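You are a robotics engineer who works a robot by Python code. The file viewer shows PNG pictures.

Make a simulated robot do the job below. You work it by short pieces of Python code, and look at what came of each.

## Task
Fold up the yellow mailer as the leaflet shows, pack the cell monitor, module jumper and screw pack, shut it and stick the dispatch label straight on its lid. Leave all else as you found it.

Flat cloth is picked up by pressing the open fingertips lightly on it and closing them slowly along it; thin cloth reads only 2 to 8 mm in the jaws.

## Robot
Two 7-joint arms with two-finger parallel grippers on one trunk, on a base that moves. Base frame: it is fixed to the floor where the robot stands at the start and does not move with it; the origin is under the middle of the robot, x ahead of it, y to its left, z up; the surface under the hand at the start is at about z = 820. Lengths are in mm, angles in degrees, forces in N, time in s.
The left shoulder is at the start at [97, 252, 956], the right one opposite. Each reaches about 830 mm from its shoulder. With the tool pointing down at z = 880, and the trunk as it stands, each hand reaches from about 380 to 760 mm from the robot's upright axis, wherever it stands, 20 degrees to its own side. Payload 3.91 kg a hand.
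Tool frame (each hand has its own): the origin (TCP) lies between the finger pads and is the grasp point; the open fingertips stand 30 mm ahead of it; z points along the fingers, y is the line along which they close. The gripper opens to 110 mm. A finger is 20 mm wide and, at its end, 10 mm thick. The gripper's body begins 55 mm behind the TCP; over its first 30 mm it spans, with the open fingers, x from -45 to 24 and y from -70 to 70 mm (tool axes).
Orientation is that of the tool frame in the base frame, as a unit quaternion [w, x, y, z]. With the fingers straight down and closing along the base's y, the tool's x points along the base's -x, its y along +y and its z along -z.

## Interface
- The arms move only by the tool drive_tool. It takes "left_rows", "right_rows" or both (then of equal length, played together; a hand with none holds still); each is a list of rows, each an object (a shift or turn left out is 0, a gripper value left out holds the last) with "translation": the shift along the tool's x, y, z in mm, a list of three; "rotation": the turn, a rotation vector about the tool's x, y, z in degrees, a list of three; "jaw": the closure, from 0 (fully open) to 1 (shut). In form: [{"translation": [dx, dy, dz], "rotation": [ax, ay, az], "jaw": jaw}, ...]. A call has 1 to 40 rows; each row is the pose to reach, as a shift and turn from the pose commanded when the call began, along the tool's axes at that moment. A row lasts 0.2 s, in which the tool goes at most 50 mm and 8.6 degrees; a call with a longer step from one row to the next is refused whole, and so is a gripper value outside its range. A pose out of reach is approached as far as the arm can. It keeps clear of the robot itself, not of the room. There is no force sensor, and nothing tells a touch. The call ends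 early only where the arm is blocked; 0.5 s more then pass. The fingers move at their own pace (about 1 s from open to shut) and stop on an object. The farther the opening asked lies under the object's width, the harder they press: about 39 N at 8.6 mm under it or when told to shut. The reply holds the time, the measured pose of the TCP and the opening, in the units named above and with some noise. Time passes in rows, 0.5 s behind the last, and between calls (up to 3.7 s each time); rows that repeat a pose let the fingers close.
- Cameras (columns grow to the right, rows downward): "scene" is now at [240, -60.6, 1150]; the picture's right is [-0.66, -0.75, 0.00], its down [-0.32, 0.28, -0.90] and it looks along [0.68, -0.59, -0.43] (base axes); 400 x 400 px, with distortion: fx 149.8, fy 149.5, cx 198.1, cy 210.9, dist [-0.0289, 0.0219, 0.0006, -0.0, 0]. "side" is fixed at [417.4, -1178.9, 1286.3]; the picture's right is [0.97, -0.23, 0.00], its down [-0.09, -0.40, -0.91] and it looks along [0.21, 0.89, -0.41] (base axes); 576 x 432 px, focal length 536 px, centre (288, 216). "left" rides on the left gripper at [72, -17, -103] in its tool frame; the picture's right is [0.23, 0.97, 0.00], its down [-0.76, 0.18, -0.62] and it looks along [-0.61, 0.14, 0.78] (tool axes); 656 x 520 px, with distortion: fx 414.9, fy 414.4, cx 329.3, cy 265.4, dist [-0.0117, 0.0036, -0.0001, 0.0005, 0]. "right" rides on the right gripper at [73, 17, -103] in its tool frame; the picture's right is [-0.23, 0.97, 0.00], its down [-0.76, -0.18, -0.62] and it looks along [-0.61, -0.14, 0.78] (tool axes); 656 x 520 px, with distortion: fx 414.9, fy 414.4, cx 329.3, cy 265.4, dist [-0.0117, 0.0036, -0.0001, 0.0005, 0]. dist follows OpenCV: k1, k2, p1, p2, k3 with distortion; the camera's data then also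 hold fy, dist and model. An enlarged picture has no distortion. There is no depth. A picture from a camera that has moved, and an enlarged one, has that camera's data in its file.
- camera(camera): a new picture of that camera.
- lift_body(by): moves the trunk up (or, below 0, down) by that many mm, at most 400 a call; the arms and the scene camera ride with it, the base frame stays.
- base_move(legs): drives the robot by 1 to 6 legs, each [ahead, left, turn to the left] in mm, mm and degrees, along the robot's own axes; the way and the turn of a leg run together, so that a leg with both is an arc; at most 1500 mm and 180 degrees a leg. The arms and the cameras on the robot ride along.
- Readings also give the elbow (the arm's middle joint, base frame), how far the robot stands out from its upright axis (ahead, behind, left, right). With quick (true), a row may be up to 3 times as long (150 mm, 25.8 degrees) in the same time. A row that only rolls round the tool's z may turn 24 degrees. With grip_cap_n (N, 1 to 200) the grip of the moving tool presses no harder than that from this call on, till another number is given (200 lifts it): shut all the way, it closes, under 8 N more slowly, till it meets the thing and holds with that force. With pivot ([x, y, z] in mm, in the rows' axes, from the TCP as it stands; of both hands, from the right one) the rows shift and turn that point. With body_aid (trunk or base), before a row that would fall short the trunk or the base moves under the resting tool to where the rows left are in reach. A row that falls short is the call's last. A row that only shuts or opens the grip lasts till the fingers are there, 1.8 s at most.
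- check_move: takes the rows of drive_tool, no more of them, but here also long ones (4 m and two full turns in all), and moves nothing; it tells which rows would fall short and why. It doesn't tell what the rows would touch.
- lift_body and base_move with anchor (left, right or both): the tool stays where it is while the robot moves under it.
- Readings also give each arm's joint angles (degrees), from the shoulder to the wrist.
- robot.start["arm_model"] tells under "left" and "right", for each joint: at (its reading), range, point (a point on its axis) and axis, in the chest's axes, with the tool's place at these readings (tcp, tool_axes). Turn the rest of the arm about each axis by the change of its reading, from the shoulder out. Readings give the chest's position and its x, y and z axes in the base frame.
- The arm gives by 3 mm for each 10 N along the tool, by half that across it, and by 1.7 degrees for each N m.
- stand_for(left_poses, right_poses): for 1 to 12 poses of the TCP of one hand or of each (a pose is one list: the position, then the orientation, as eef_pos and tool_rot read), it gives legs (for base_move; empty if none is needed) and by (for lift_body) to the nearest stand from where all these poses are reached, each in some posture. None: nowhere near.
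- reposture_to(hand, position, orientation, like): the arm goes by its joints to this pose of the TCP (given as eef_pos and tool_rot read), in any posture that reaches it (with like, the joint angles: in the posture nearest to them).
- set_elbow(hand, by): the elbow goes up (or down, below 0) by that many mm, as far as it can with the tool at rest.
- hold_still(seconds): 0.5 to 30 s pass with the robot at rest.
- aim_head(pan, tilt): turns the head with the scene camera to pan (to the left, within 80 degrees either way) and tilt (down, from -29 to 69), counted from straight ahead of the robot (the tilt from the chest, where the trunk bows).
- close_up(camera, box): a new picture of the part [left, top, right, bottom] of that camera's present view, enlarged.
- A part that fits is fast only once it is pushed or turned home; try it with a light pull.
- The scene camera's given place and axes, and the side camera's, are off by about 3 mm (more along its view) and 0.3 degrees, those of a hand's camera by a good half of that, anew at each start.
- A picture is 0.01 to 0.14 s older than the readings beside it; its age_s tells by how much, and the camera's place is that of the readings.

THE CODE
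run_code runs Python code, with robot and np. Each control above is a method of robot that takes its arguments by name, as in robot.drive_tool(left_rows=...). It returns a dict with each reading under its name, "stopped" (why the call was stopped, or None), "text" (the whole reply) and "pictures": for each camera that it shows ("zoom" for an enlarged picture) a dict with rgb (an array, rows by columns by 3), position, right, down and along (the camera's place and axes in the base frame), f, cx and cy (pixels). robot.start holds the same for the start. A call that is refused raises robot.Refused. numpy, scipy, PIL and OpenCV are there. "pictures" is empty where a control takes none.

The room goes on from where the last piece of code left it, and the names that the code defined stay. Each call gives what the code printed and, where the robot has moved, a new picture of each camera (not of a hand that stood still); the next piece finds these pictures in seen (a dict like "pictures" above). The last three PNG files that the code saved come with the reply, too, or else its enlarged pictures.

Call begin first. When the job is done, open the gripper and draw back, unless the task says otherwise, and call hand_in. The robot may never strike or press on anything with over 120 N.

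Request:
begin()

```text
The code runs in /workdir/runs/start0.
time_s: 0.0
left_eef_pos: [428.1, 97.5, 1128.4]
left_tool_rot: [-0.003, -0.01, 1.0, -0.003]
left_gripper_width: 109.9
left_joint angles: [169.2, 22.6, -80.5, 84.8, -50.5, 115.2, -104.1]
left_elbow: [336.0, 355.0, 1169.2]
right_eef_pos: [377.7, -208.5, 1087.9]
right_tool_rot: [0.0, 0.0, 1.0, 0.001]
right_gripper_width: 110.0
right_joint angles: [168.6, 44.7, -79.3, 107.3, -47.0, 115.2, -104.4]
right_elbow: [288.4, -463.4, 1128.1]
trunk travel left (down, up): [-215.0, 299.0]
robot x, y, heading: [-1.8, -0.1, 0.0]
stands out: [474.0, 323.0, 424.0, 535.0]
chest position: [81.8, -0.6, 968.9]
chest axes: [[0.7869, 0.0, -0.6171], [0.0, 1.0, 0.0], [0.6171, 0.0, 0.7869]]
head pan, tilt: [-41.2, 25.4]
at 0 s; pictures: scene, right, left, side
```

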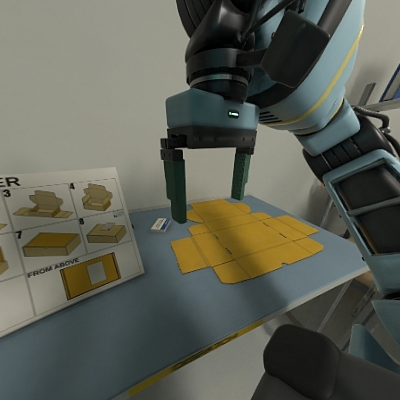

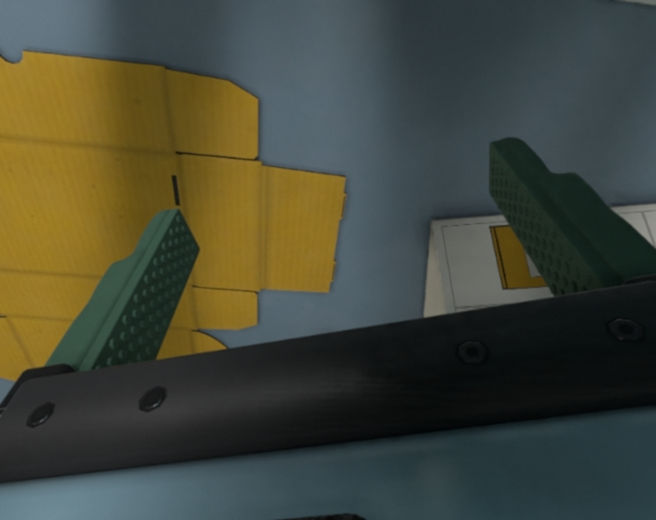

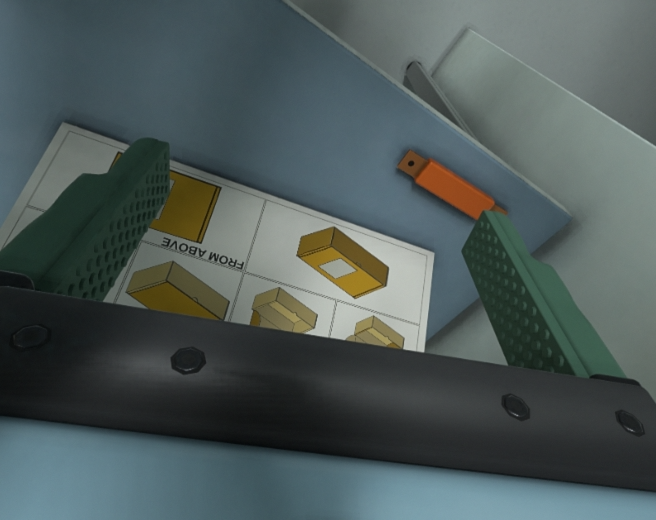

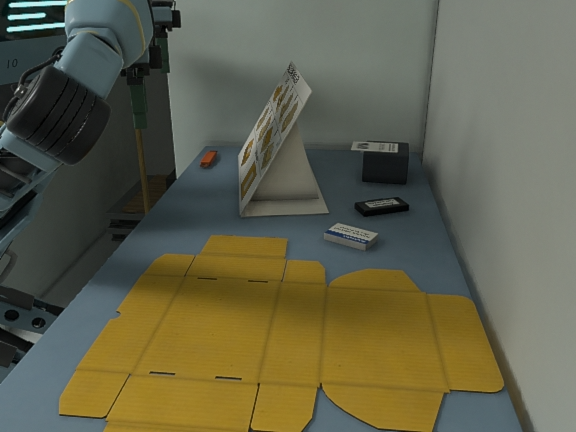

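```python
print(robot.start.keys())
for k,v in robot.start.items():
    if k not in ('pictures','text'): print(k, v)
from PIL import Image
import cv2
def save(p,name):
    Image.fromarray(p['rgb'] if isinstance(p,dict) else p).save(name)
r=robot.aim_head(pan=0,tilt=10)
print(r['text'])
print({k:{kk:vv for kk,vv in v.items() if kk!='rgb'} for k,v in r['pictures'].items()})
r=robot.close_up(camera='side',box=[300,120,460,260])
```

```text
dict_keys(['stopped', 'text', 'time_s', 'left_eef_pos', 'left_tool_rot', 'left_gripper_width', 'left_joint angles', 'left_elbow', 'right_eef_pos', 'right_tool_rot', 'right_gripper_width', 'right_joint angles', 'right_elbow', 'trunk travel left (down, up)', 'robot x, y, heading', 'stands out', 'chest position', 'chest axes', 'head pan, tilt', 'pictures', 'arm_model'])
stopped None
time_s 0.0
left_eef_pos [428.1, 97.5, 1128.4]
left_tool_rot [-0.003, -0.01, 1.0, -0.003]
left_gripper_width 109.9
left_joint angles [169.2, 22.6, -80.5, 84.8, -50.5, 115.2, -104.1]
left_elbow [336.0, 355.0, 1169.2]
right_eef_pos [377.7, -208.5, 1087.9]
right_tool_rot [0.0, 0.0, 1.0, 0.001]
right_gripper_width 110.0
right_joint angles [168.6, 44.7, -79.3, 107.3, -47.0, 115.2, -104.4]
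right_elbow [288.4, -463.4, 1128.1]
trunk travel left (down, up) [-215.0, 299.0]
robot x, y, heading [-1.8, -0.1, 0.0]
stands out [474.0, 323.0, 424.0, 535.0]
chest position [81.8, -0.6, 968.9]
chest axes [[0.7869, 0.0, -0.6171], [0.0, 1.0, 0.0], [0.6171, 0.0, 0.7869]]
head pan, tilt [-41.2, 25.4]
arm_model {'left': {'at': [169.19, 22.61, -80.47, 84.77, -50.46, 115.16, -104.13], 'range': [[-66.0, 170.0], [-23.0, 147.0], [-147.0, 147.0], [2.0, 144.0], [-164.0, 164.0], [-115.0, 115.0], [-172.0, 172.0]], 'point': [[20.0, 182.0, 0.0], [20.0, 252.0, 0.0], [37.3, 290.4, 90.5], [74.9, 352.7, 313.9], [72.9, 281.0, 387.5], [57.1, 98.9, 488.7], [90.8, 98.6, 445.2]], 'axis': [[0.0, -1.0, 0.0], [-0.9823, 0.0, 0.1875], [-0.1731, -0.3845, -0.9067], [0.9806, -0.1529, -0.1224], [0.0754, 0.8715, -0.4845], [0.7637, 0.262, 0.59], [-0.6124, 0.0047, 0.7905]], 'slides': [False, False, False, False, False, False, False], 'tcp': [173.5, 98.0, 338.5], 'tool_axes': [[-0.7905, -0.0184, -0.6122], [-0.0117, 0.9998, -0.015], [0.6124, -0.0047, -0.7905]]}, 'right': {'at': [168.64, 44.68, -79.28, 107.29, -47.04, 115.16, -104.37], 'range': [[-66.0, 170.0], [-23.0, 147.0], [-147.0, 147.0], [2.0, 144.0], [-164.0, 164.0], [-115.0, 115.0], [-172.0, 172.0]], 'point': [[20.0, -182.0, 0.0], [20.0, -252.0, 0.0], [34.0, -322.2, 69.6], [65.2, -465.1, 253.4], [60.4, -392.9, 326.4], [42.5, -209.9, 425.5], [76.4, -209.8, 382.3]], 'axis': [[0.0, -1.0, 0.0], [0.9804, 0.0, -0.197], [0.14, -0.7032, 0.6971], [-0.9891, -0.1322, 0.0653], [-0.0858, 0.876, 0.4746], [-0.7618, 0.2493, -0.5979], [0.6176, 0.0012, -0.7865]], 'slides': [False, False, False, False, False, False, False], 'tcp': [159.8, -209.6, 276.1], 'tool_axes': [[-0.7865, 0.0012, -0.6176], [0.0002, 1.0, 0.0017], [0.6176, 0.0012, -0.7865]]}}
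time_s: 1.0
left_eef_pos: [428.1, 97.5, 1128.4]
left_tool_rot: [-0.003, -0.01, 1.0, -0.003]
left_gripper_width: 109.9
left_joint angles: [169.2, 22.6, -80.5, 84.8, -50.5, 115.2, -104.1]
left_elbow: [336.0, 355.0, 1169.2]
right_eef_pos: [377.8, -208.5, 1087.9]
right_tool_rot: [0.0, 0.0, 1.0, 0.001]
right_gripper_width: 110.0
right_joint angles: [168.6, 44.7, -79.3, 107.3, -47.0, 115.2, -104.4]
right_elbow: [288.4, -463.4, 1128.1]
trunk travel left (down, up): [-215.0, 299.0]
robot x, y, heading: [-1.8, -0.1, 0.0]
stands out: [474.0, 323.0, 424.0, 535.0]
chest position: [81.8, -0.6, 968.9]
chest axes: [[0.7869, 0.0, -0.6171], [0.0, 1.0, 0.0], [0.6171, 0.0, 0.7869]]
head pan, tilt: [-41.2, 25.4]
cut short: leg 1
{}
at 1 s; pictures: scene, side, 003_zoom.png
```

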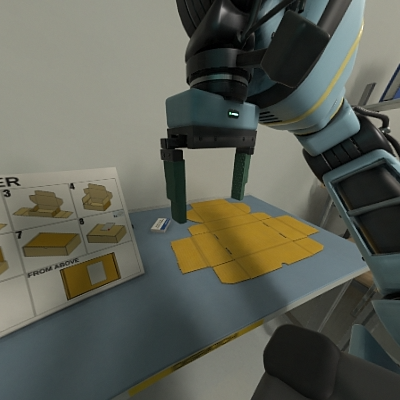

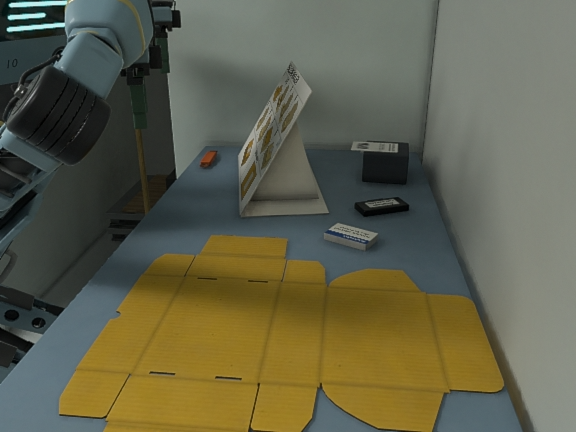

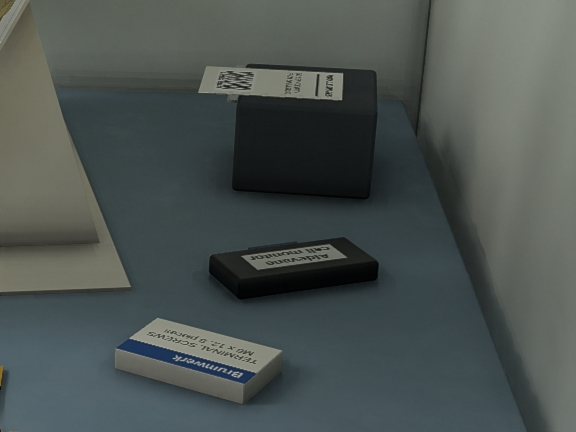

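```python
from scipy.spatial.transform import Rotation as Rot
np.set_printoptions(precision=2,suppress=True,linewidth=160)
def q2R(q): return Rot.from_quat([q[1],q[2],q[3],q[0]]).as_matrix()
def R2q(R):
    q=Rot.from_matrix(R).as_quat(); return [float(q[3]),float(q[0]),float(q[1]),float(q[2])]
print({k:{kk:vv for kk,vv in v.items() if kk!='rgb'} for k,v in seen.items()})
print({k:{kk:vv for kk,vv in v.items() if kk!='rgb'} for k,v in robot.start['pictures'].items()})
r=robot.close_up(camera='scene',box=[0,160,160,320])
save(r['pictures']['zoom'],'a.png')
r=robot.close_up(camera='scene',box=[140,160,340,320])
save(r['pictures']['zoom'],'b.png')
print(r['text'])
r=robot.close_up(camera='side',box=[150,110,270,200])
save(r['pictures']['zoom'],'c.png')
```

```text
{'scene': {'position': array([ 240. ,  -60.6, 1150. ]), 'right': array([-0.66, -0.75,  0.  ]), 'down': array([-0.32,  0.28, -0.9 ]), 'along': array([ 0.68, -0.59, -0.43]), 'f': 149.8, 'cx': 198.1, 'cy': 210.9, 'fy': 149.5, 'dist': array([-0.03,  0.02,  0.  , -0.  ,  0.  ]), 'model': 'radial', 'age_s': 0.095}, 'right': {'position': array([ 305.9, -192.6, 1190.2]), 'right': array([0.23, 0.97, 0.  ]), 'down': array([ 0.76, -0.18,  0.62]), 'along': array([ 0.61, -0.14, -0.78]), 'f': 414.9, 'cx': 329.3, 'cy': 265.4, 'fy': 414.4, 'dist': array([-0.01,  0.  , -0.  ,  0.  ,  0.  ]), 'model': 'radial', 'age_s': 0.074}, 'left': {'position': array([ 355.9,   80.7, 1232.8]), 'right': array([-0.24,  0.97, -0.  ]), 'down': array([0.76, 0.19, 0.62]), 'along': array([ 0.6 ,  0.15, -0.79]), 'f': 414.9, 'cx': 329.3, 'cy': 265.4, 'fy': 414.4, 'dist': array([-0.01,  0.  , -0.  ,  0.  ,  0.  ]), 'model': 'radial', 'age_s': 0.068}, 'side': {'position': array([  417.4, -1178.9,  1286.3]), 'right': array([ 0.97, -0.23,  0.  ]), 'down':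 array([-0.09, -0.4 , -0.91]), 'along': array([ 0.21,  0.89, -0.41]), 'f': 535.8, 'cx': 288.0, 'cy': 216.0, 'age_s': 0.077}}
{'scene': {'position': array([ 240. ,  -60.6, 1150. ]), 'right': array([-0.66, -0.75,  0.  ]), 'down': array([-0.32,  0.28, -0.9 ]), 'along': array([ 0.68, -0.59, -0.43]), 'f': 149.8, 'cx': 198.1, 'cy': 210.9, 'fy': 149.5, 'dist': array([-0.03,  0.02,  0.  , -0.  ,  0.  ]), 'model': 'radial', 'age_s': 0.092}, 'right': {'position': array([ 305.9, -192.5, 1190.2]), 'right': array([0.23, 0.97, 0.  ]), 'down': array([ 0.76, -0.18,  0.62]), 'along': array([ 0.61, -0.14, -0.78]), 'f': 414.9, 'cx': 329.3, 'cy': 265.4, 'fy': 414.4, 'dist': array([-0.01,  0.  , -0.  ,  0.  ,  0.  ]), 'model': 'radial', 'age_s': 0.071}, 'left': {'position': array([ 355.9,   80.7, 1232.8]), 'right': array([-0.24,  0.97, -0.  ]), 'down': array([0.76, 0.19, 0.62]), 'along': array([ 0.6 ,  0.15, -0.79]), 'f': 414.9, 'cx': 329.3, 'cy': 265.4, 'fy': 414.4, 'dist': array([-0.01,  0.  , -0.  ,  0.  ,  0.  ]), 'model': 'radial', 'age_s': 0.098}, 'side': {'position': array([  417.4, -1178.9,  1286.3]), 'right': array([ 0.97, -0.23,  0.  ]), 'down': array([-0.09, -0.4 , -0.91]), 'along': array([ 0.21,  0.89, -0.41]), 'f': 535.8, 'cx': 288.0, 'cy': 216.0, 'age_s': 0.074}}
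1.98 times; it has an f, cx and cy of its own
at 1 s; pictures: a.png, b.png, c.png
```

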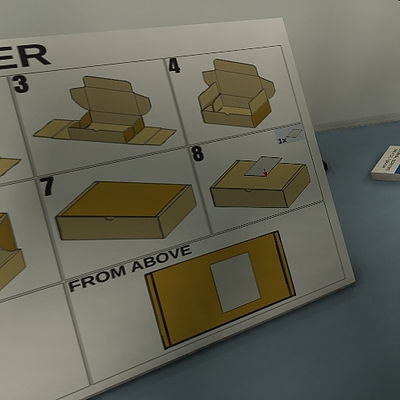

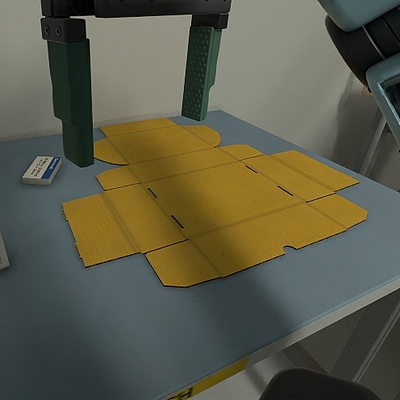

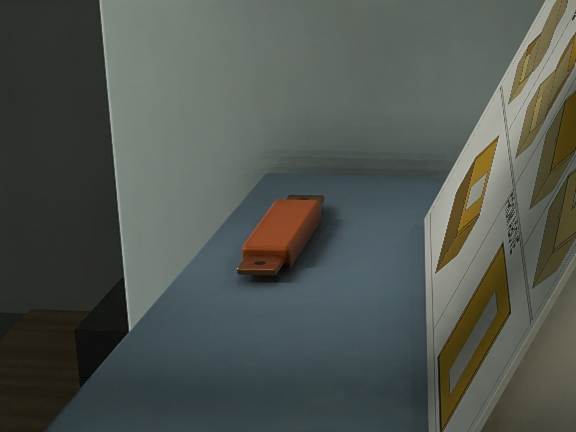

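```python
def ray(p,u,v):
    f=p['f']; fy=p.get('fy',f)
    if 'dist' in p and p['dist'] is not None:
        K=np.array([[f,0,p['cx']],[0,fy,p['cy']],[0,0,1.]])
        x,y=cv2.undistortPoints(np.array([[[u,v]]],float),K,np.array(p['dist'],float))[0,0]
    else:
        x=(u-p['cx'])/f; y=(v-p['cy'])/fy
    d=x*np.array(p['right'])+y*np.array(p['down'])+np.array(p['along'])
    return np.array(p['position'],float), d/np.linalg.norm(d)
def onz(p,u,v,z=820):
    o,d=ray(p,u,v); return o+d*(z-o[2])/d[2]
def proj(p,P):
    P=np.atleast_2d(np.array(P,float))-np.array(p['position'])
    c=np.stack([P@np.array(p['right']),P@np.array(p['down']),P@np.array(p['along'])],1)
    f=p['f']; fy=p.get('fy',f)
    K=np.array([[f,0,p['cx']],[0,fy,p['cy']],[0,0,1.]])
    d=np.array(p['dist'],float) if p.get('dist') is not None else np.zeros(5)
    uv,_=cv2.projectPoints(c.reshape(-1,1,3),np.zeros(3),np.zeros(3),K,d)
    return uv.reshape(-1,2)
def tri(*obs):
    A=np.zeros((3,3));b=np.zeros(3);L=[]
    for p,u,v in obs:
        o,d=ray(p,u,v); M=np.eye(3)-np.outer(d,d); A+=M;b+=M@o;L.append((o,M))
    X=np.linalg.solve(A,b)
    return X,[round(float(np.linalg.norm(M@(X-o))),1) for o,M in L]
S0=robot.start['pictures']
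print(S0['side']['right'].tolist(),S0['scene']['along'].tolist())
for n,uv in dict(tableFL=(207,146),tableBL=(421,152),tF=(0,383),tB=(523,431),leafF=(240,216),leafB=(328,213),jumper=(209,160),screw=(351,238),cell=(382,208),disp=(385,183),
   fl1=(209,236),fl2=(287,238),notch=(119,314),lid1=(466,296),lid2=(503,390),s1=(207,279),s2=(258,281),s3=(162,373),s4=(228,378),e1=(59,414)).items():
    print(n,onz(S0['side'],*uv))
print(tri((S0['side'],209,236),(S0['right'],346,177)))
print(tri((S0['side'],287,238),(S0['right'],331,293)))
for a in [(-20,25),(0,25)]:
    r=robot.aim_head(pan=a[0],tilt=a[1]); print(r['head pan, tilt'],r['stopped'],r['text'][-100:])
```

```text
[0.9735, -0.2288, 0.0] [0.6796, -0.5948, -0.4293]
tableFL [537.48 404.33 820.  ]
tableBL [1141.    199.75  820.  ]
tF [ 185.9  -579.46  820.  ]
tB [ 778.37 -798.96  820.  ]
leafF [ 557.04 -135.78  820.  ]
leafB [ 745.07 -163.55  820.  ]
jumper [530.07 266.11 820.  ]
screw [ 752.94 -290.69  820.  ]
cell [ 869.61 -164.5   820.  ]
disp [937.65 -18.23 820.  ]
fl1 [ 482.97 -218.11  820.  ]
fl2 [ 630.87 -262.    820.  ]
notch [ 323.88 -456.41  820.  ]
lid1 [ 862.58 -531.38  820.  ]
lid2 [ 794.87 -735.45  820.  ]
s1 [ 463.55 -383.17  820.  ]
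s2 [ 546.42 -409.37  820.  ]
s3 [ 384.76 -607.02  820.  ]
s4 [ 466.45 -635.93  820.  ]
e1 [ 266.12 -652.16  820.  ]
(array([ 485.52, -218.8 ,  821.82]), [3.0, 3.0])
(array([ 630.75, -266.67,  823.35]), [1.4, 1.4])
[-41.2, 25.4] None .0, -0.6171], [0.0, 1.0, 0.0], [0.6171, 0.0, 0.7869]]
head pan, tilt: [-41.2, 25.4]
cut short: leg 1
[-41.2, 25.4] None .0, -0.6171], [0.0, 1.0, 0.0], [0.6171, 0.0, 0.7869]]
head pan, tilt: [-41.2, 25.4]
cut short: leg 1
at 3 s; pictures: scene, side
```

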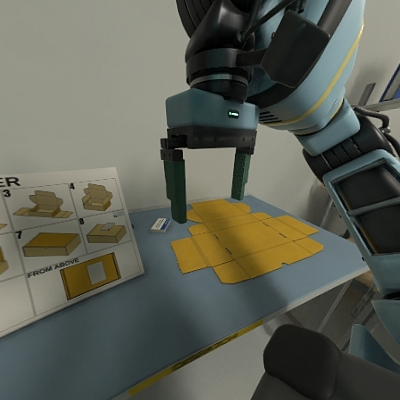

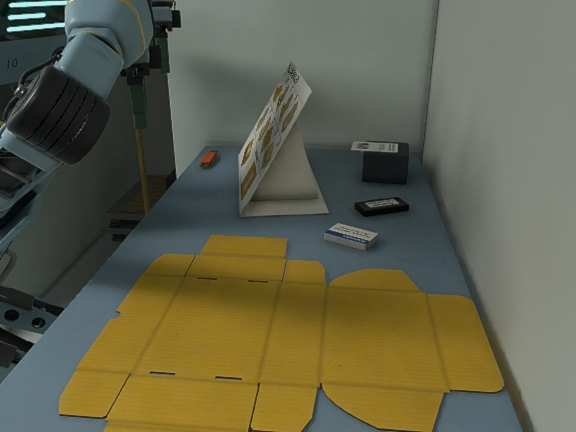

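```python
cmd={}; last={}
def upd(r):
    last.update({k:v for k,v in r.items() if k not in('pictures',)})
    return r
def sync(r=None,hands=('left','right')):
    if r is not None: upd(r)
    for h in hands:
        cmd[h]=(np.array(last[h+'_eef_pos'],float),q2R(last[h+'_tool_rot']))
sync(r)
def meas(h): return np.array(last[h+'_eef_pos'],float),q2R(last[h+'_tool_rot'])
def interp(p0,R0,p1,R1,n):
    rv=Rot.from_matrix(R0.T@R1).as_rotvec()
    return [(p0+(p1-p0)*(i+1)/n, R0@Rot.from_rotvec(rv*(i+1)/n).as_matrix()) for i in range(n)]
def nsteps(p0,R0,p1,R1,v=40,w=7.5):
    a=np.degrees(np.linalg.norm(Rot.from_matrix(R0.T@R1).as_rotvec()))
    return max(1,int(np.ceil(max(np.linalg.norm(p1-p0)/v,a/w)-1e-6)))
def mkrows(h,poses,base=None):
    p0,R0=base or cmd[h]; rows=[]
    for ps in poses:
        p,R=ps[0],ps[1]
        row={'translation':[float(x) for x in R0.T@(np.array(p)-p0)],'rotation':[float(x) for x in np.degrees(Rot.from_matrix(R0.T@R).as_rotvec())]}
        if len(ps)>2 and ps[2] is not None: row['jaw']=float(ps[2])
        rows.append(row)
    return rows
def report(r,hands):
    for h in hands:
        p,R=meas(h); pc,Rc=cmd[h]
        print(h,'pos',p,'err',p-pc,'ang %.1f'%np.degrees(np.linalg.norm(Rot.from_matrix(Rc.T@R).as_rotvec())),'w',r[h+'_gripper_width'],'j',r[h+'_joint angles'])
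def play(left=None,right=None,verbose=True,**kw):
    T={h:list(x) for h,x in (('left',left),('right',right)) if x}
    n=max(len(x) for x in T.values())
    for h in T: T[h]+= [T[h][-1]]*(n-len(T[h]))
    for i in range(0,n,40):
        args={h+'_rows':mkrows(h,T[h][i:i+40]) for h in T}
        r=upd(robot.drive_tool(**args,**kw))
        extra=[l for l in r['text'].split('\n') if not l.startswith(('time_s','left_','right_','trunk travel','robot x','stands out','chest','head pan'))]
        bad=r['stopped'] or any(('short' in l or 'block' in l) for l in extra)
        if extra: print('EXTRA',extra)
        if bad:
            print('STOPPED',r['stopped']); 
            for h in T: print(h,'wanted',T[h][min(i+39,n-1)][0])
            sync(r,list(T)); report(r,T); r['bad']=True; return r
        for h in T: cmd[h]=(np.array(T[h][min(i+39,n-1)][0],float),T[h][min(i+39,n-1)][1])
    if verbose: report(r,T)
    r['bad']=False
    return r
def path(h,wps,v=40,w=7.5,start=None):
    p0,R0=start or cmd[h]; out=[]
    for wp in wps:
        p1=np.array(wp[0],float) if wp[0] is not None else p0
        R1=wp[1] if len(wp)>1 and wp[1] is not None else R0
        j=wp[2] if len(wp)>2 else None
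        out+=[(p,R,j) for p,R in interp(p0,R0,p1,R1,nsteps(p0,R0,p1,R1,v,w))]
        p0,R0=p1,R1
    return out
def go(h,p=None,R=None,jaw=None,v=40,w=7.5,**kw):
    return play(**{h:path(h,[(p,R,jaw)],v,w)},**kw)
def grip(h,jaw,**kw):
    return play(**{h:[(cmd[h][0],cmd[h][1],jaw)]},**kw)
r=go('left',cmd['left'][0]+np.array([0,130,0]))
print(r['text'], r['pictures'].keys())
r=robot.aim_head(pan=0,tilt=10); print(r['head pan, tilt'],r['text'][-60:])
```

```text
EXTRA ['left hand out of reach, approached as far as the arm can: row 1 (row 1: joint 1, 6 at its end (1 is at the shoulder); short by 11.0 mm and 0.0 degrees)', "left joints allow a turn about the tool's z of: [60.0, -270.0]"]
STOPPED None
left wanted [ 428.1  227.5 1128.4]
left pos [ 428.4  119.3 1126.7] err [0. 0. 0.] ang 0.0 w 109.9 j [169.6, 26.0, -81.3, 86.9, -50.2, 115.4, -105.5]
time_s: 3.7
left_eef_pos: [428.4, 119.3, 1126.7]
left_tool_rot: [-0.003, -0.009, 1.0, -0.003]
left_gripper_width: 109.9
left_joint angles: [169.6, 26.0, -81.3, 86.9, -50.2, 115.4, -105.5]
left_elbow: [328.4, 371.1, 1165.0]
left hand out of reach, approached as far as the arm can: row 1 (row 1: joint 1, 6 at its end (1 is at the shoulder); short by 11.0 mm and 0.0 degrees)
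right_eef_pos: [377.6, -208.9, 1087.8]
right_tool_rot: [0.0, 0.0, 1.0, 0.001]
right_gripper_width: 110.0
right_joint angles: [168.6, 44.7, -79.3, 107.3, -47.0, 115.2, -104.4]
right_elbow: [288.4, -463.4, 1128.1]
left joints allow a turn about the tool's z of: [60.0, -270.0]
trunk travel left (down, up): [-215.0, 299.0]
robot x, y, heading: [-1.8, -0.1, 0.0]
stands out: [474.0, 323.0, 442.0, 536.0]
chest position: [81.7, -0.9, 968.8]
chest axes: [[0.7869, 0.0002, -0.6171], [0.0001, 1.0, 0.0004], [0.6171, -0.0003, 0.7869]]
head pan, tilt: [-41.2, 25.4] dict_keys([])
[-0.1, 10.1] 0, 0.0], [0.6172, 0.0, 0.7868]]
head pan, tilt: [-0.1, 10.1]
at 5 s; pictures: scene, left, side
```

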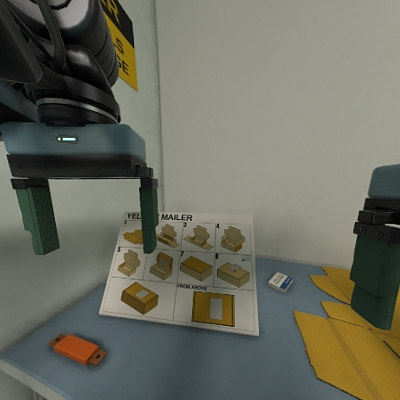

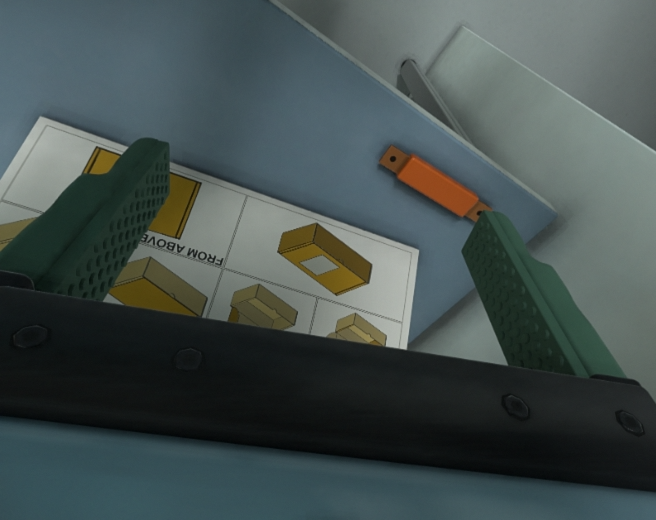

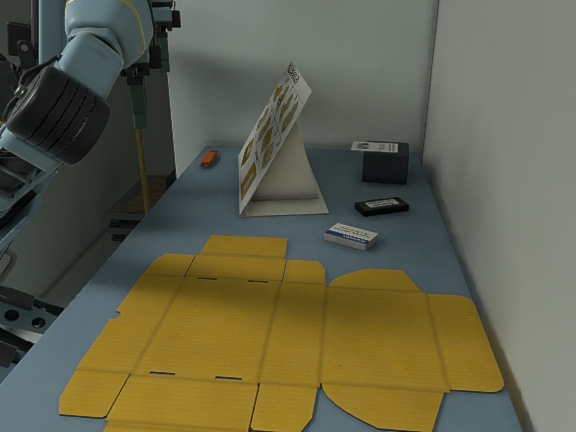

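```python
sync(r)
r=go('left',cmd['left'][0]+np.array([0,90,-50]))
r=robot.close_up(camera='scene',box=[95,195,265,345])
save(r['pictures']['zoom'],'a.png')
r=robot.close_up(camera='scene',box=[112,215,187,290])
save(cv2.resize(r['pictures']['zoom']['rgb'],None,fx=2,fy=2,interpolation=cv2.INTER_CUBIC),'b.png')
r=robot.close_up(camera='scene',box=[180,218,255,293])
save(cv2.resize(r['pictures']['zoom']['rgb'],None,fx=2,fy=2,interpolation=cv2.INTER_CUBIC),'c.png')
```

```text
EXTRA ["left joints allow a turn about the tool's z of: [60.0, -280.0]"]
left pos [ 427.   209.3 1076. ] err [-0.3  0.3  0.3] ang 0.2 w 109.9 j [164.5, 42.4, -81.0, 100.6, -53.8, 115.2, -109.9]
at 6 s; pictures: scene, left, side, a.png, b.png, c.png
```

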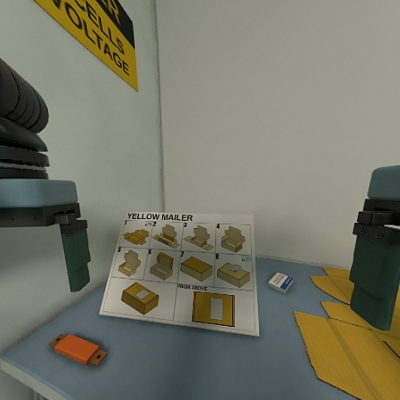

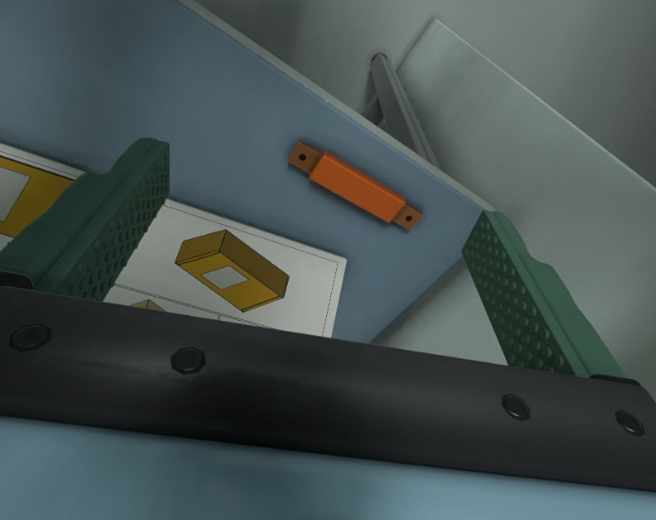

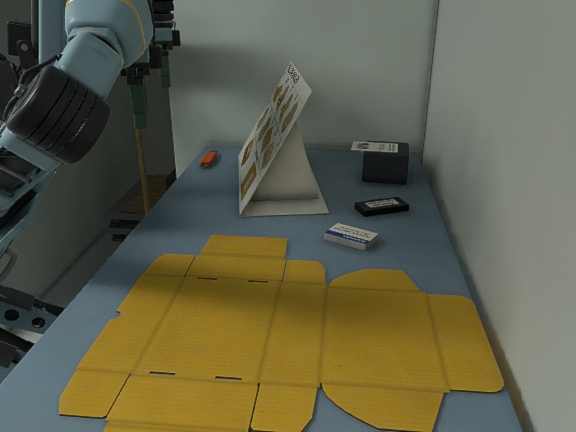

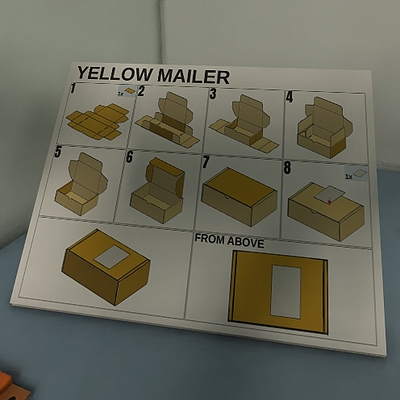

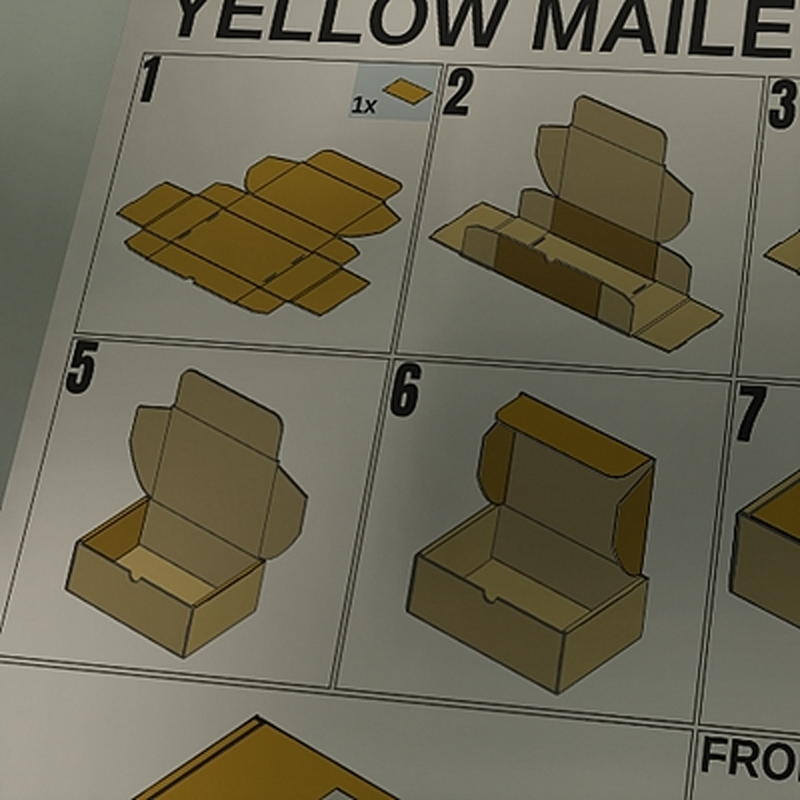

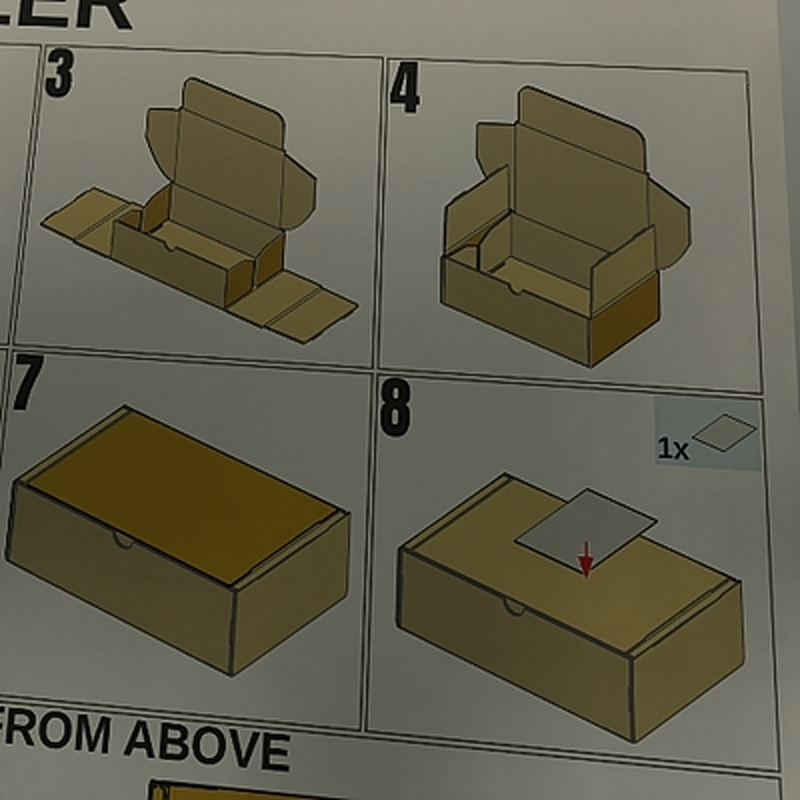

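```python
r=robot.close_up(camera='scene',box=[180,275,245,340])
LEAF_TOP=r['pictures']['zoom']
save(cv2.resize(r['pictures']['zoom']['rgb'],None,fx=2,fy=2,interpolation=cv2.INTER_CUBIC),'a.png')
r=robot.close_up(camera='scene',box=[108,268,170,330])
save(cv2.resize(r['pictures']['zoom']['rgb'],None,fx=2,fy=2,interpolation=cv2.INTER_CUBIC),'b.png')
r=robot.close_up(camera='side',box=[335,120,425,187])
save(cv2.resize(r['pictures']['zoom']['rgb'],None,fx=1.5,fy=1.5,interpolation=cv2.INTER_CUBIC),'c.png')
r=robot.aim_head(pan=-45,tilt=45); print(r['head pan, tilt'],r['text'][-60:])
import time
```

```text
[-44.9, 45.1] , 0.0], [0.6166, 0.0, 0.7873]]
head pan, tilt: [-44.9, 45.1]
at 8 s; pictures: scene, side, a.png, b.png, c.png
```

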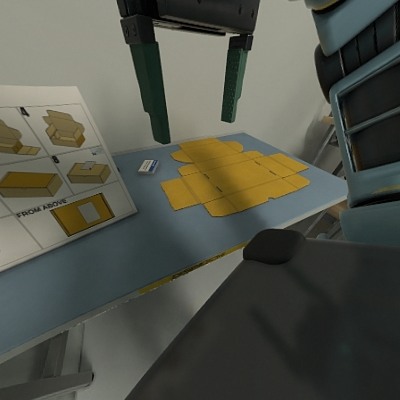

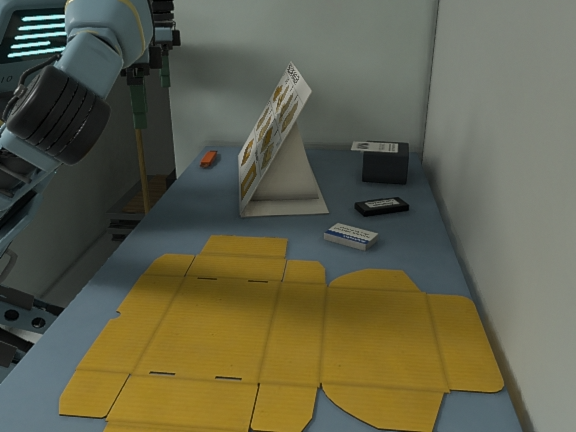

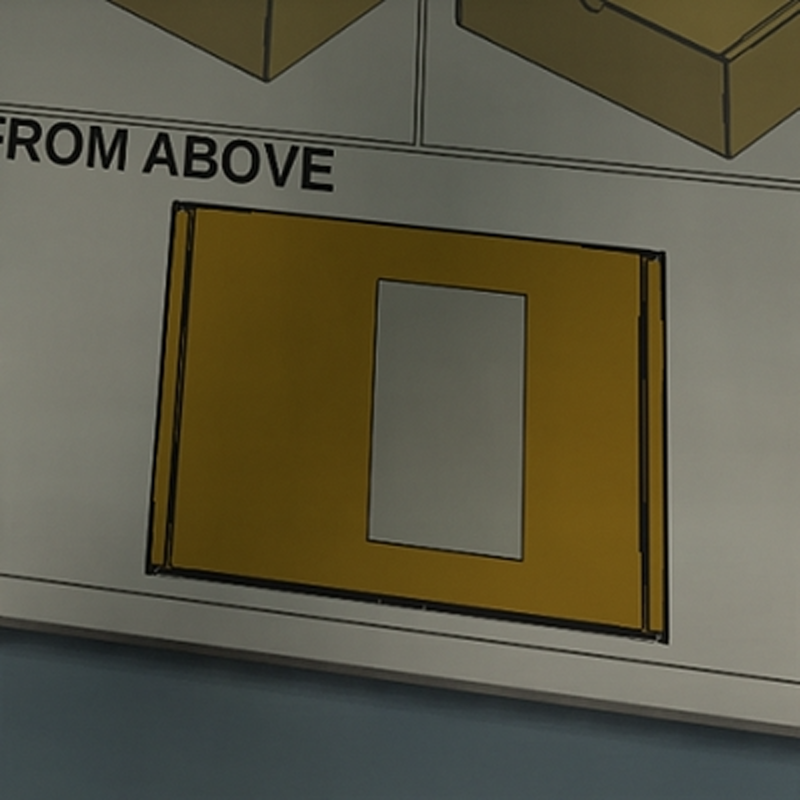

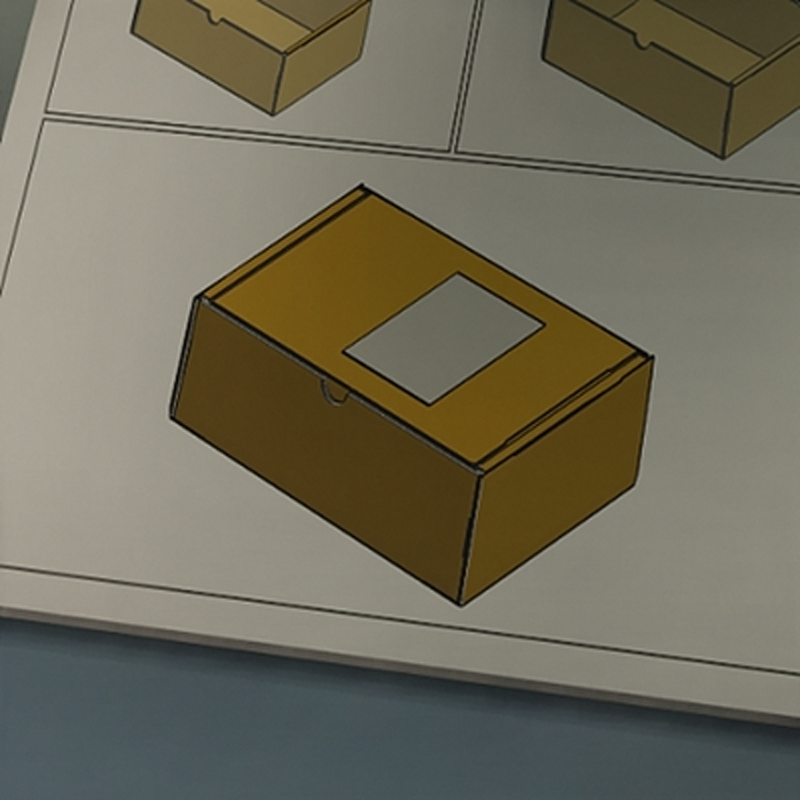

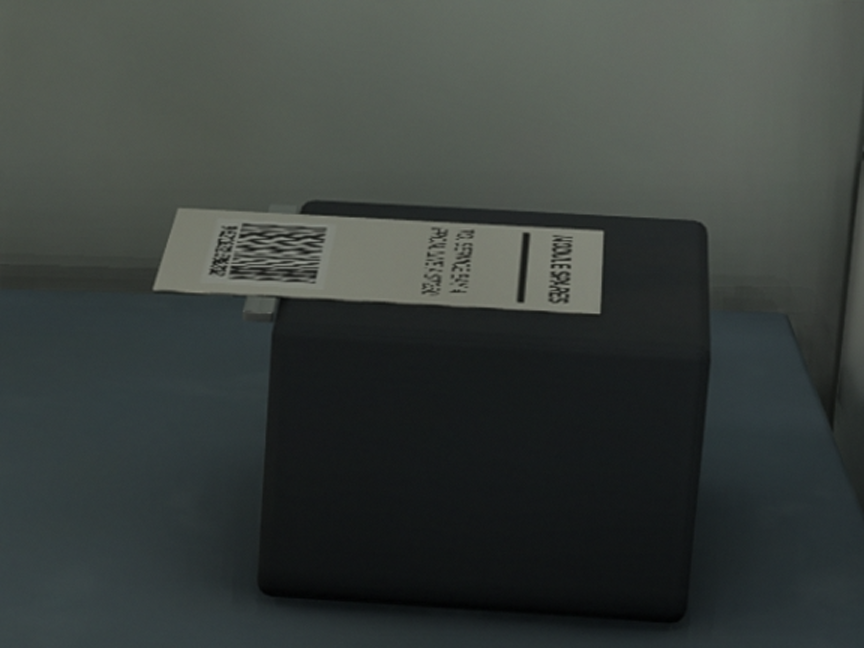

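```python
H=cv2.getPerspectiveTransform(np.float32([(173,202),(664,253),(667,642),(147,574)]),np.float32([(0,0),(1,0),(1,1),(0,1)]))
print(np.round(cv2.perspectiveTransform(np.float32([[(378,279),(526,295),(523,561),(367,540),(195,208),(641,254)]]),H),3).tolist())
r=robot.aim_head(pan=-79,tilt=15); print(r['head pan, tilt'],r['text'][-60:])
r=robot.close_up(camera='scene',box=[0,0,400,400])
save(cv2.resize(r['pictures']['zoom']['rgb'],None,fx=2,fy=2,interpolation=cv2.INTER_CUBIC),'a.png')
```

```text
[[[0.4300000071525574, 0.15399999916553497], [0.7269999980926514, 0.15399999916553497], [0.7289999723434448, 0.8460000157356262], [0.42800000309944153, 0.8429999947547913], [0.04699999839067459, 0.009999999776482582], [0.9549999833106995, 0.008999999612569809]]]
[-78.9, 15.0] , 0.0], [0.6166, 0.0, 0.7873]]
head pan, tilt: [-78.9, 15.0]
at 9 s; pictures: scene, side, a.png
```

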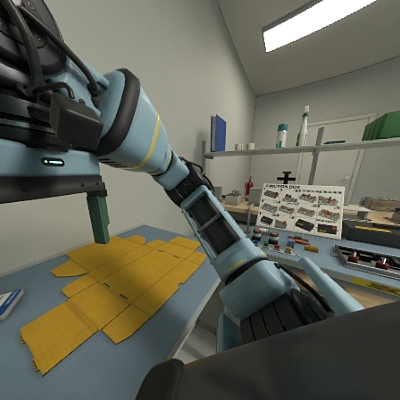

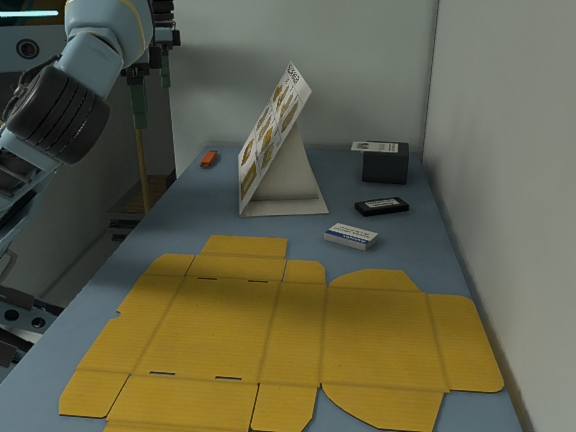

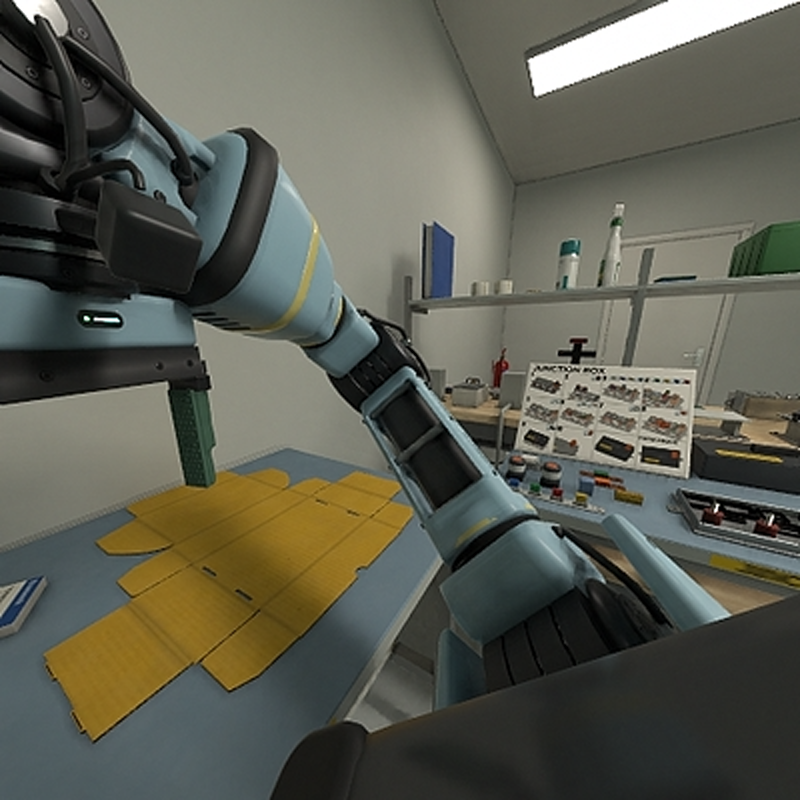

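```python
Z=r['pictures']['zoom']
th=np.radians(-19.6)
U=np.array([np.cos(th),np.sin(th),0]);V=np.array([-np.sin(th),np.cos(th),0])
def uv(P): return np.array([P@U,P@V,P[2]])
for n,q in dict(b1=(540,510),b2=(798,578),b3=(650,535),tBR=(287,448),tF=(440,560),tF2=(330,720),mR=(398,482)).items():
    print(n,uv(onz(Z,q[0]/2,q[1]/2)))
print('elbow',uv(np.array(last['right_elbow'])))
r=robot.aim_head(pan=-60,tilt=69); print(r['head pan, tilt'],r['text'][-60:])
```

```text
b1 [ 238.43 -661.25  820.  ]
b2 [-115.92 -655.06  820.  ]
b3 [  55.99 -672.58  820.  ]
tBR [ 992.34 -643.98  820.  ]
tF [ 360.17 -417.05  820.  ]
tF2 [ 365.71 -165.76  820.  ]
mR [ 558.18 -619.99  820.  ]
elbow [ 427.14 -339.81 1128.1 ]
[-65.4, 53.6] 0.0, 0.7873]]
head pan, tilt: [-65.4, 53.6]
cut short: leg 1
at 11 s; pictures: scene, side
```

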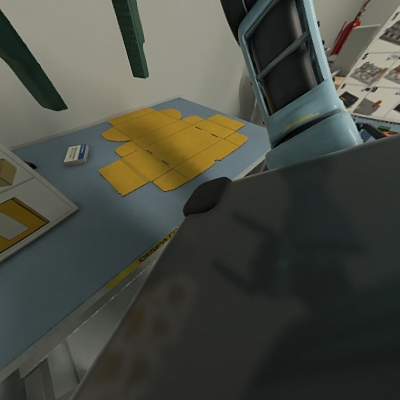

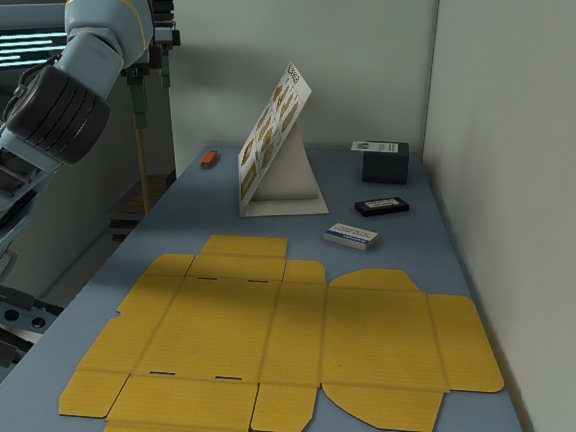

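```python
r=robot.aim_head(pan=-30,tilt=25)
r=upd(robot.lift_body(by=200)); print(r['text'])
r=upd(robot.base_move(legs=[[0,0,-19.6]])); print(r['text'])
sync(r)
```

```text
time_s: 15.2
left_eef_pos: [428.1, 208.1, 1274.8]
left_tool_rot: [-0.003, -0.009, 1.0, -0.005]
left_gripper_width: 109.9
left_joint angles: [151.5, 39.1, -84.2, 92.7, -57.3, 115.2, -116.1]
left_elbow: [281.7, 439.5, 1320.4]
right_eef_pos: [378.4, -210.4, 1286.9]
right_tool_rot: [-0.001, 0.0, 1.0, 0.001]
right_gripper_width: 110.0
right_joint angles: [155.9, 42.2, -83.5, 100.4, -51.0, 115.1, -111.0]
right_elbow: [261.6, -455.3, 1328.9]
trunk travel left (down, up): [-415.0, 99.0]
robot x, y, heading: [-1.7, -0.1, 0.0]
stands out: [479.0, 285.0, 509.0, 523.0]
chest position: [41.6, 0.1, 1161.7]
chest axes: [[0.9043, 0.0, -0.4269], [0.0, 1.0, 0.0001], [0.4269, -0.0001, 0.9043]]
head pan, tilt: [-30.1, 25.0]
time_s: 16.7
left_eef_pos: [473.0, 51.4, 1276.3]
left_tool_rot: [-0.003, 0.162, 0.987, -0.004]
left_gripper_width: 109.9
left_joint angles: [151.6, 39.1, -84.2, 92.7, -57.3, 115.2, -116.1]
left_elbow: [414.2, 316.8, 1319.7]
right_eef_pos: [284.8, -325.9, 1287.1]
right_tool_rot: [0.001, 0.172, 0.985, 0.0]
right_gripper_width: 110.0
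right_joint angles: [156.0, 42.2, -83.5, 100.4, -51.0, 115.1, -111.0]
right_elbow: [90.6, -515.8, 1327.1]
trunk travel left (down, up): [-415.0, 99.0]
robot x, y, heading: [-0.3, -0.7, -19.9]
stands out: [478.0, 285.0, 510.0, 523.0]
chest position: [40.4, -14.2, 1160.4]
chest axes: [[0.8509, -0.3067, -0.4265], [0.339, 0.9408, -0.0003], [0.4014, -0.1443, 0.9045]]
head pan, tilt: [-30.1, 25.0]
at 17 s; pictures: scene, right, left, side
```

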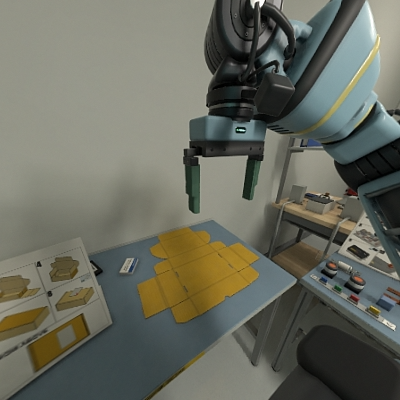

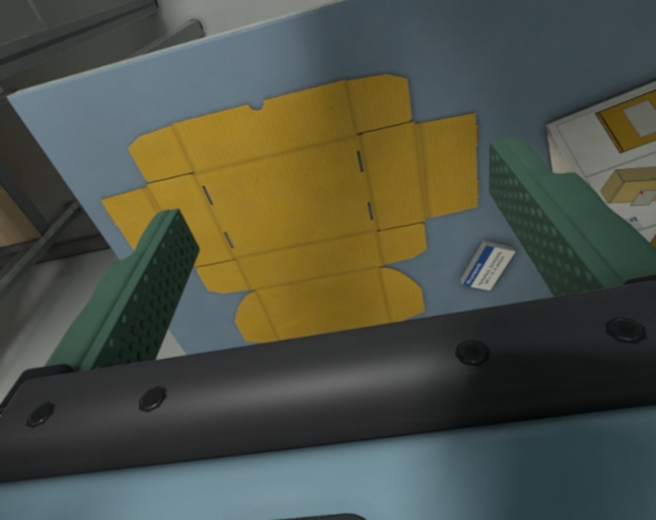

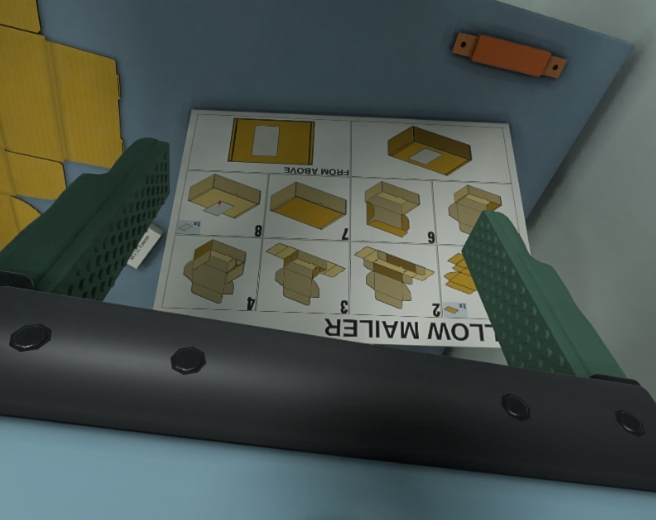

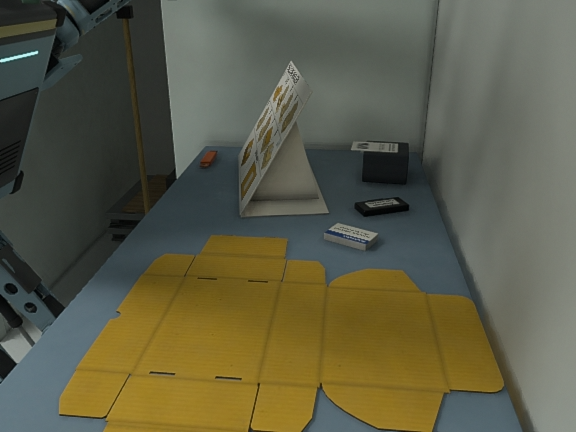

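```python
P_hi=seen
r=robot.aim_head(pan=-79,tilt=30); print(r['head pan, tilt'])
r=robot.close_up(camera='scene',box=[0,0,400,400]); Z2=r['pictures']['zoom']
save(cv2.resize(Z2['rgb'],None,fx=2,fy=2,interpolation=cv2.INTER_CUBIC),'a.png')
r=robot.close_up(camera='right',box=[80,40,520,390]); 
save(cv2.resize(r['pictures']['zoom']['rgb'],None,fx=1.5,fy=1.5,interpolation=cv2.INTER_CUBIC),'b.png')
```

```text
[-78.9, 30.0]
at 18 s; pictures: scene, side, a.png, b.png
```

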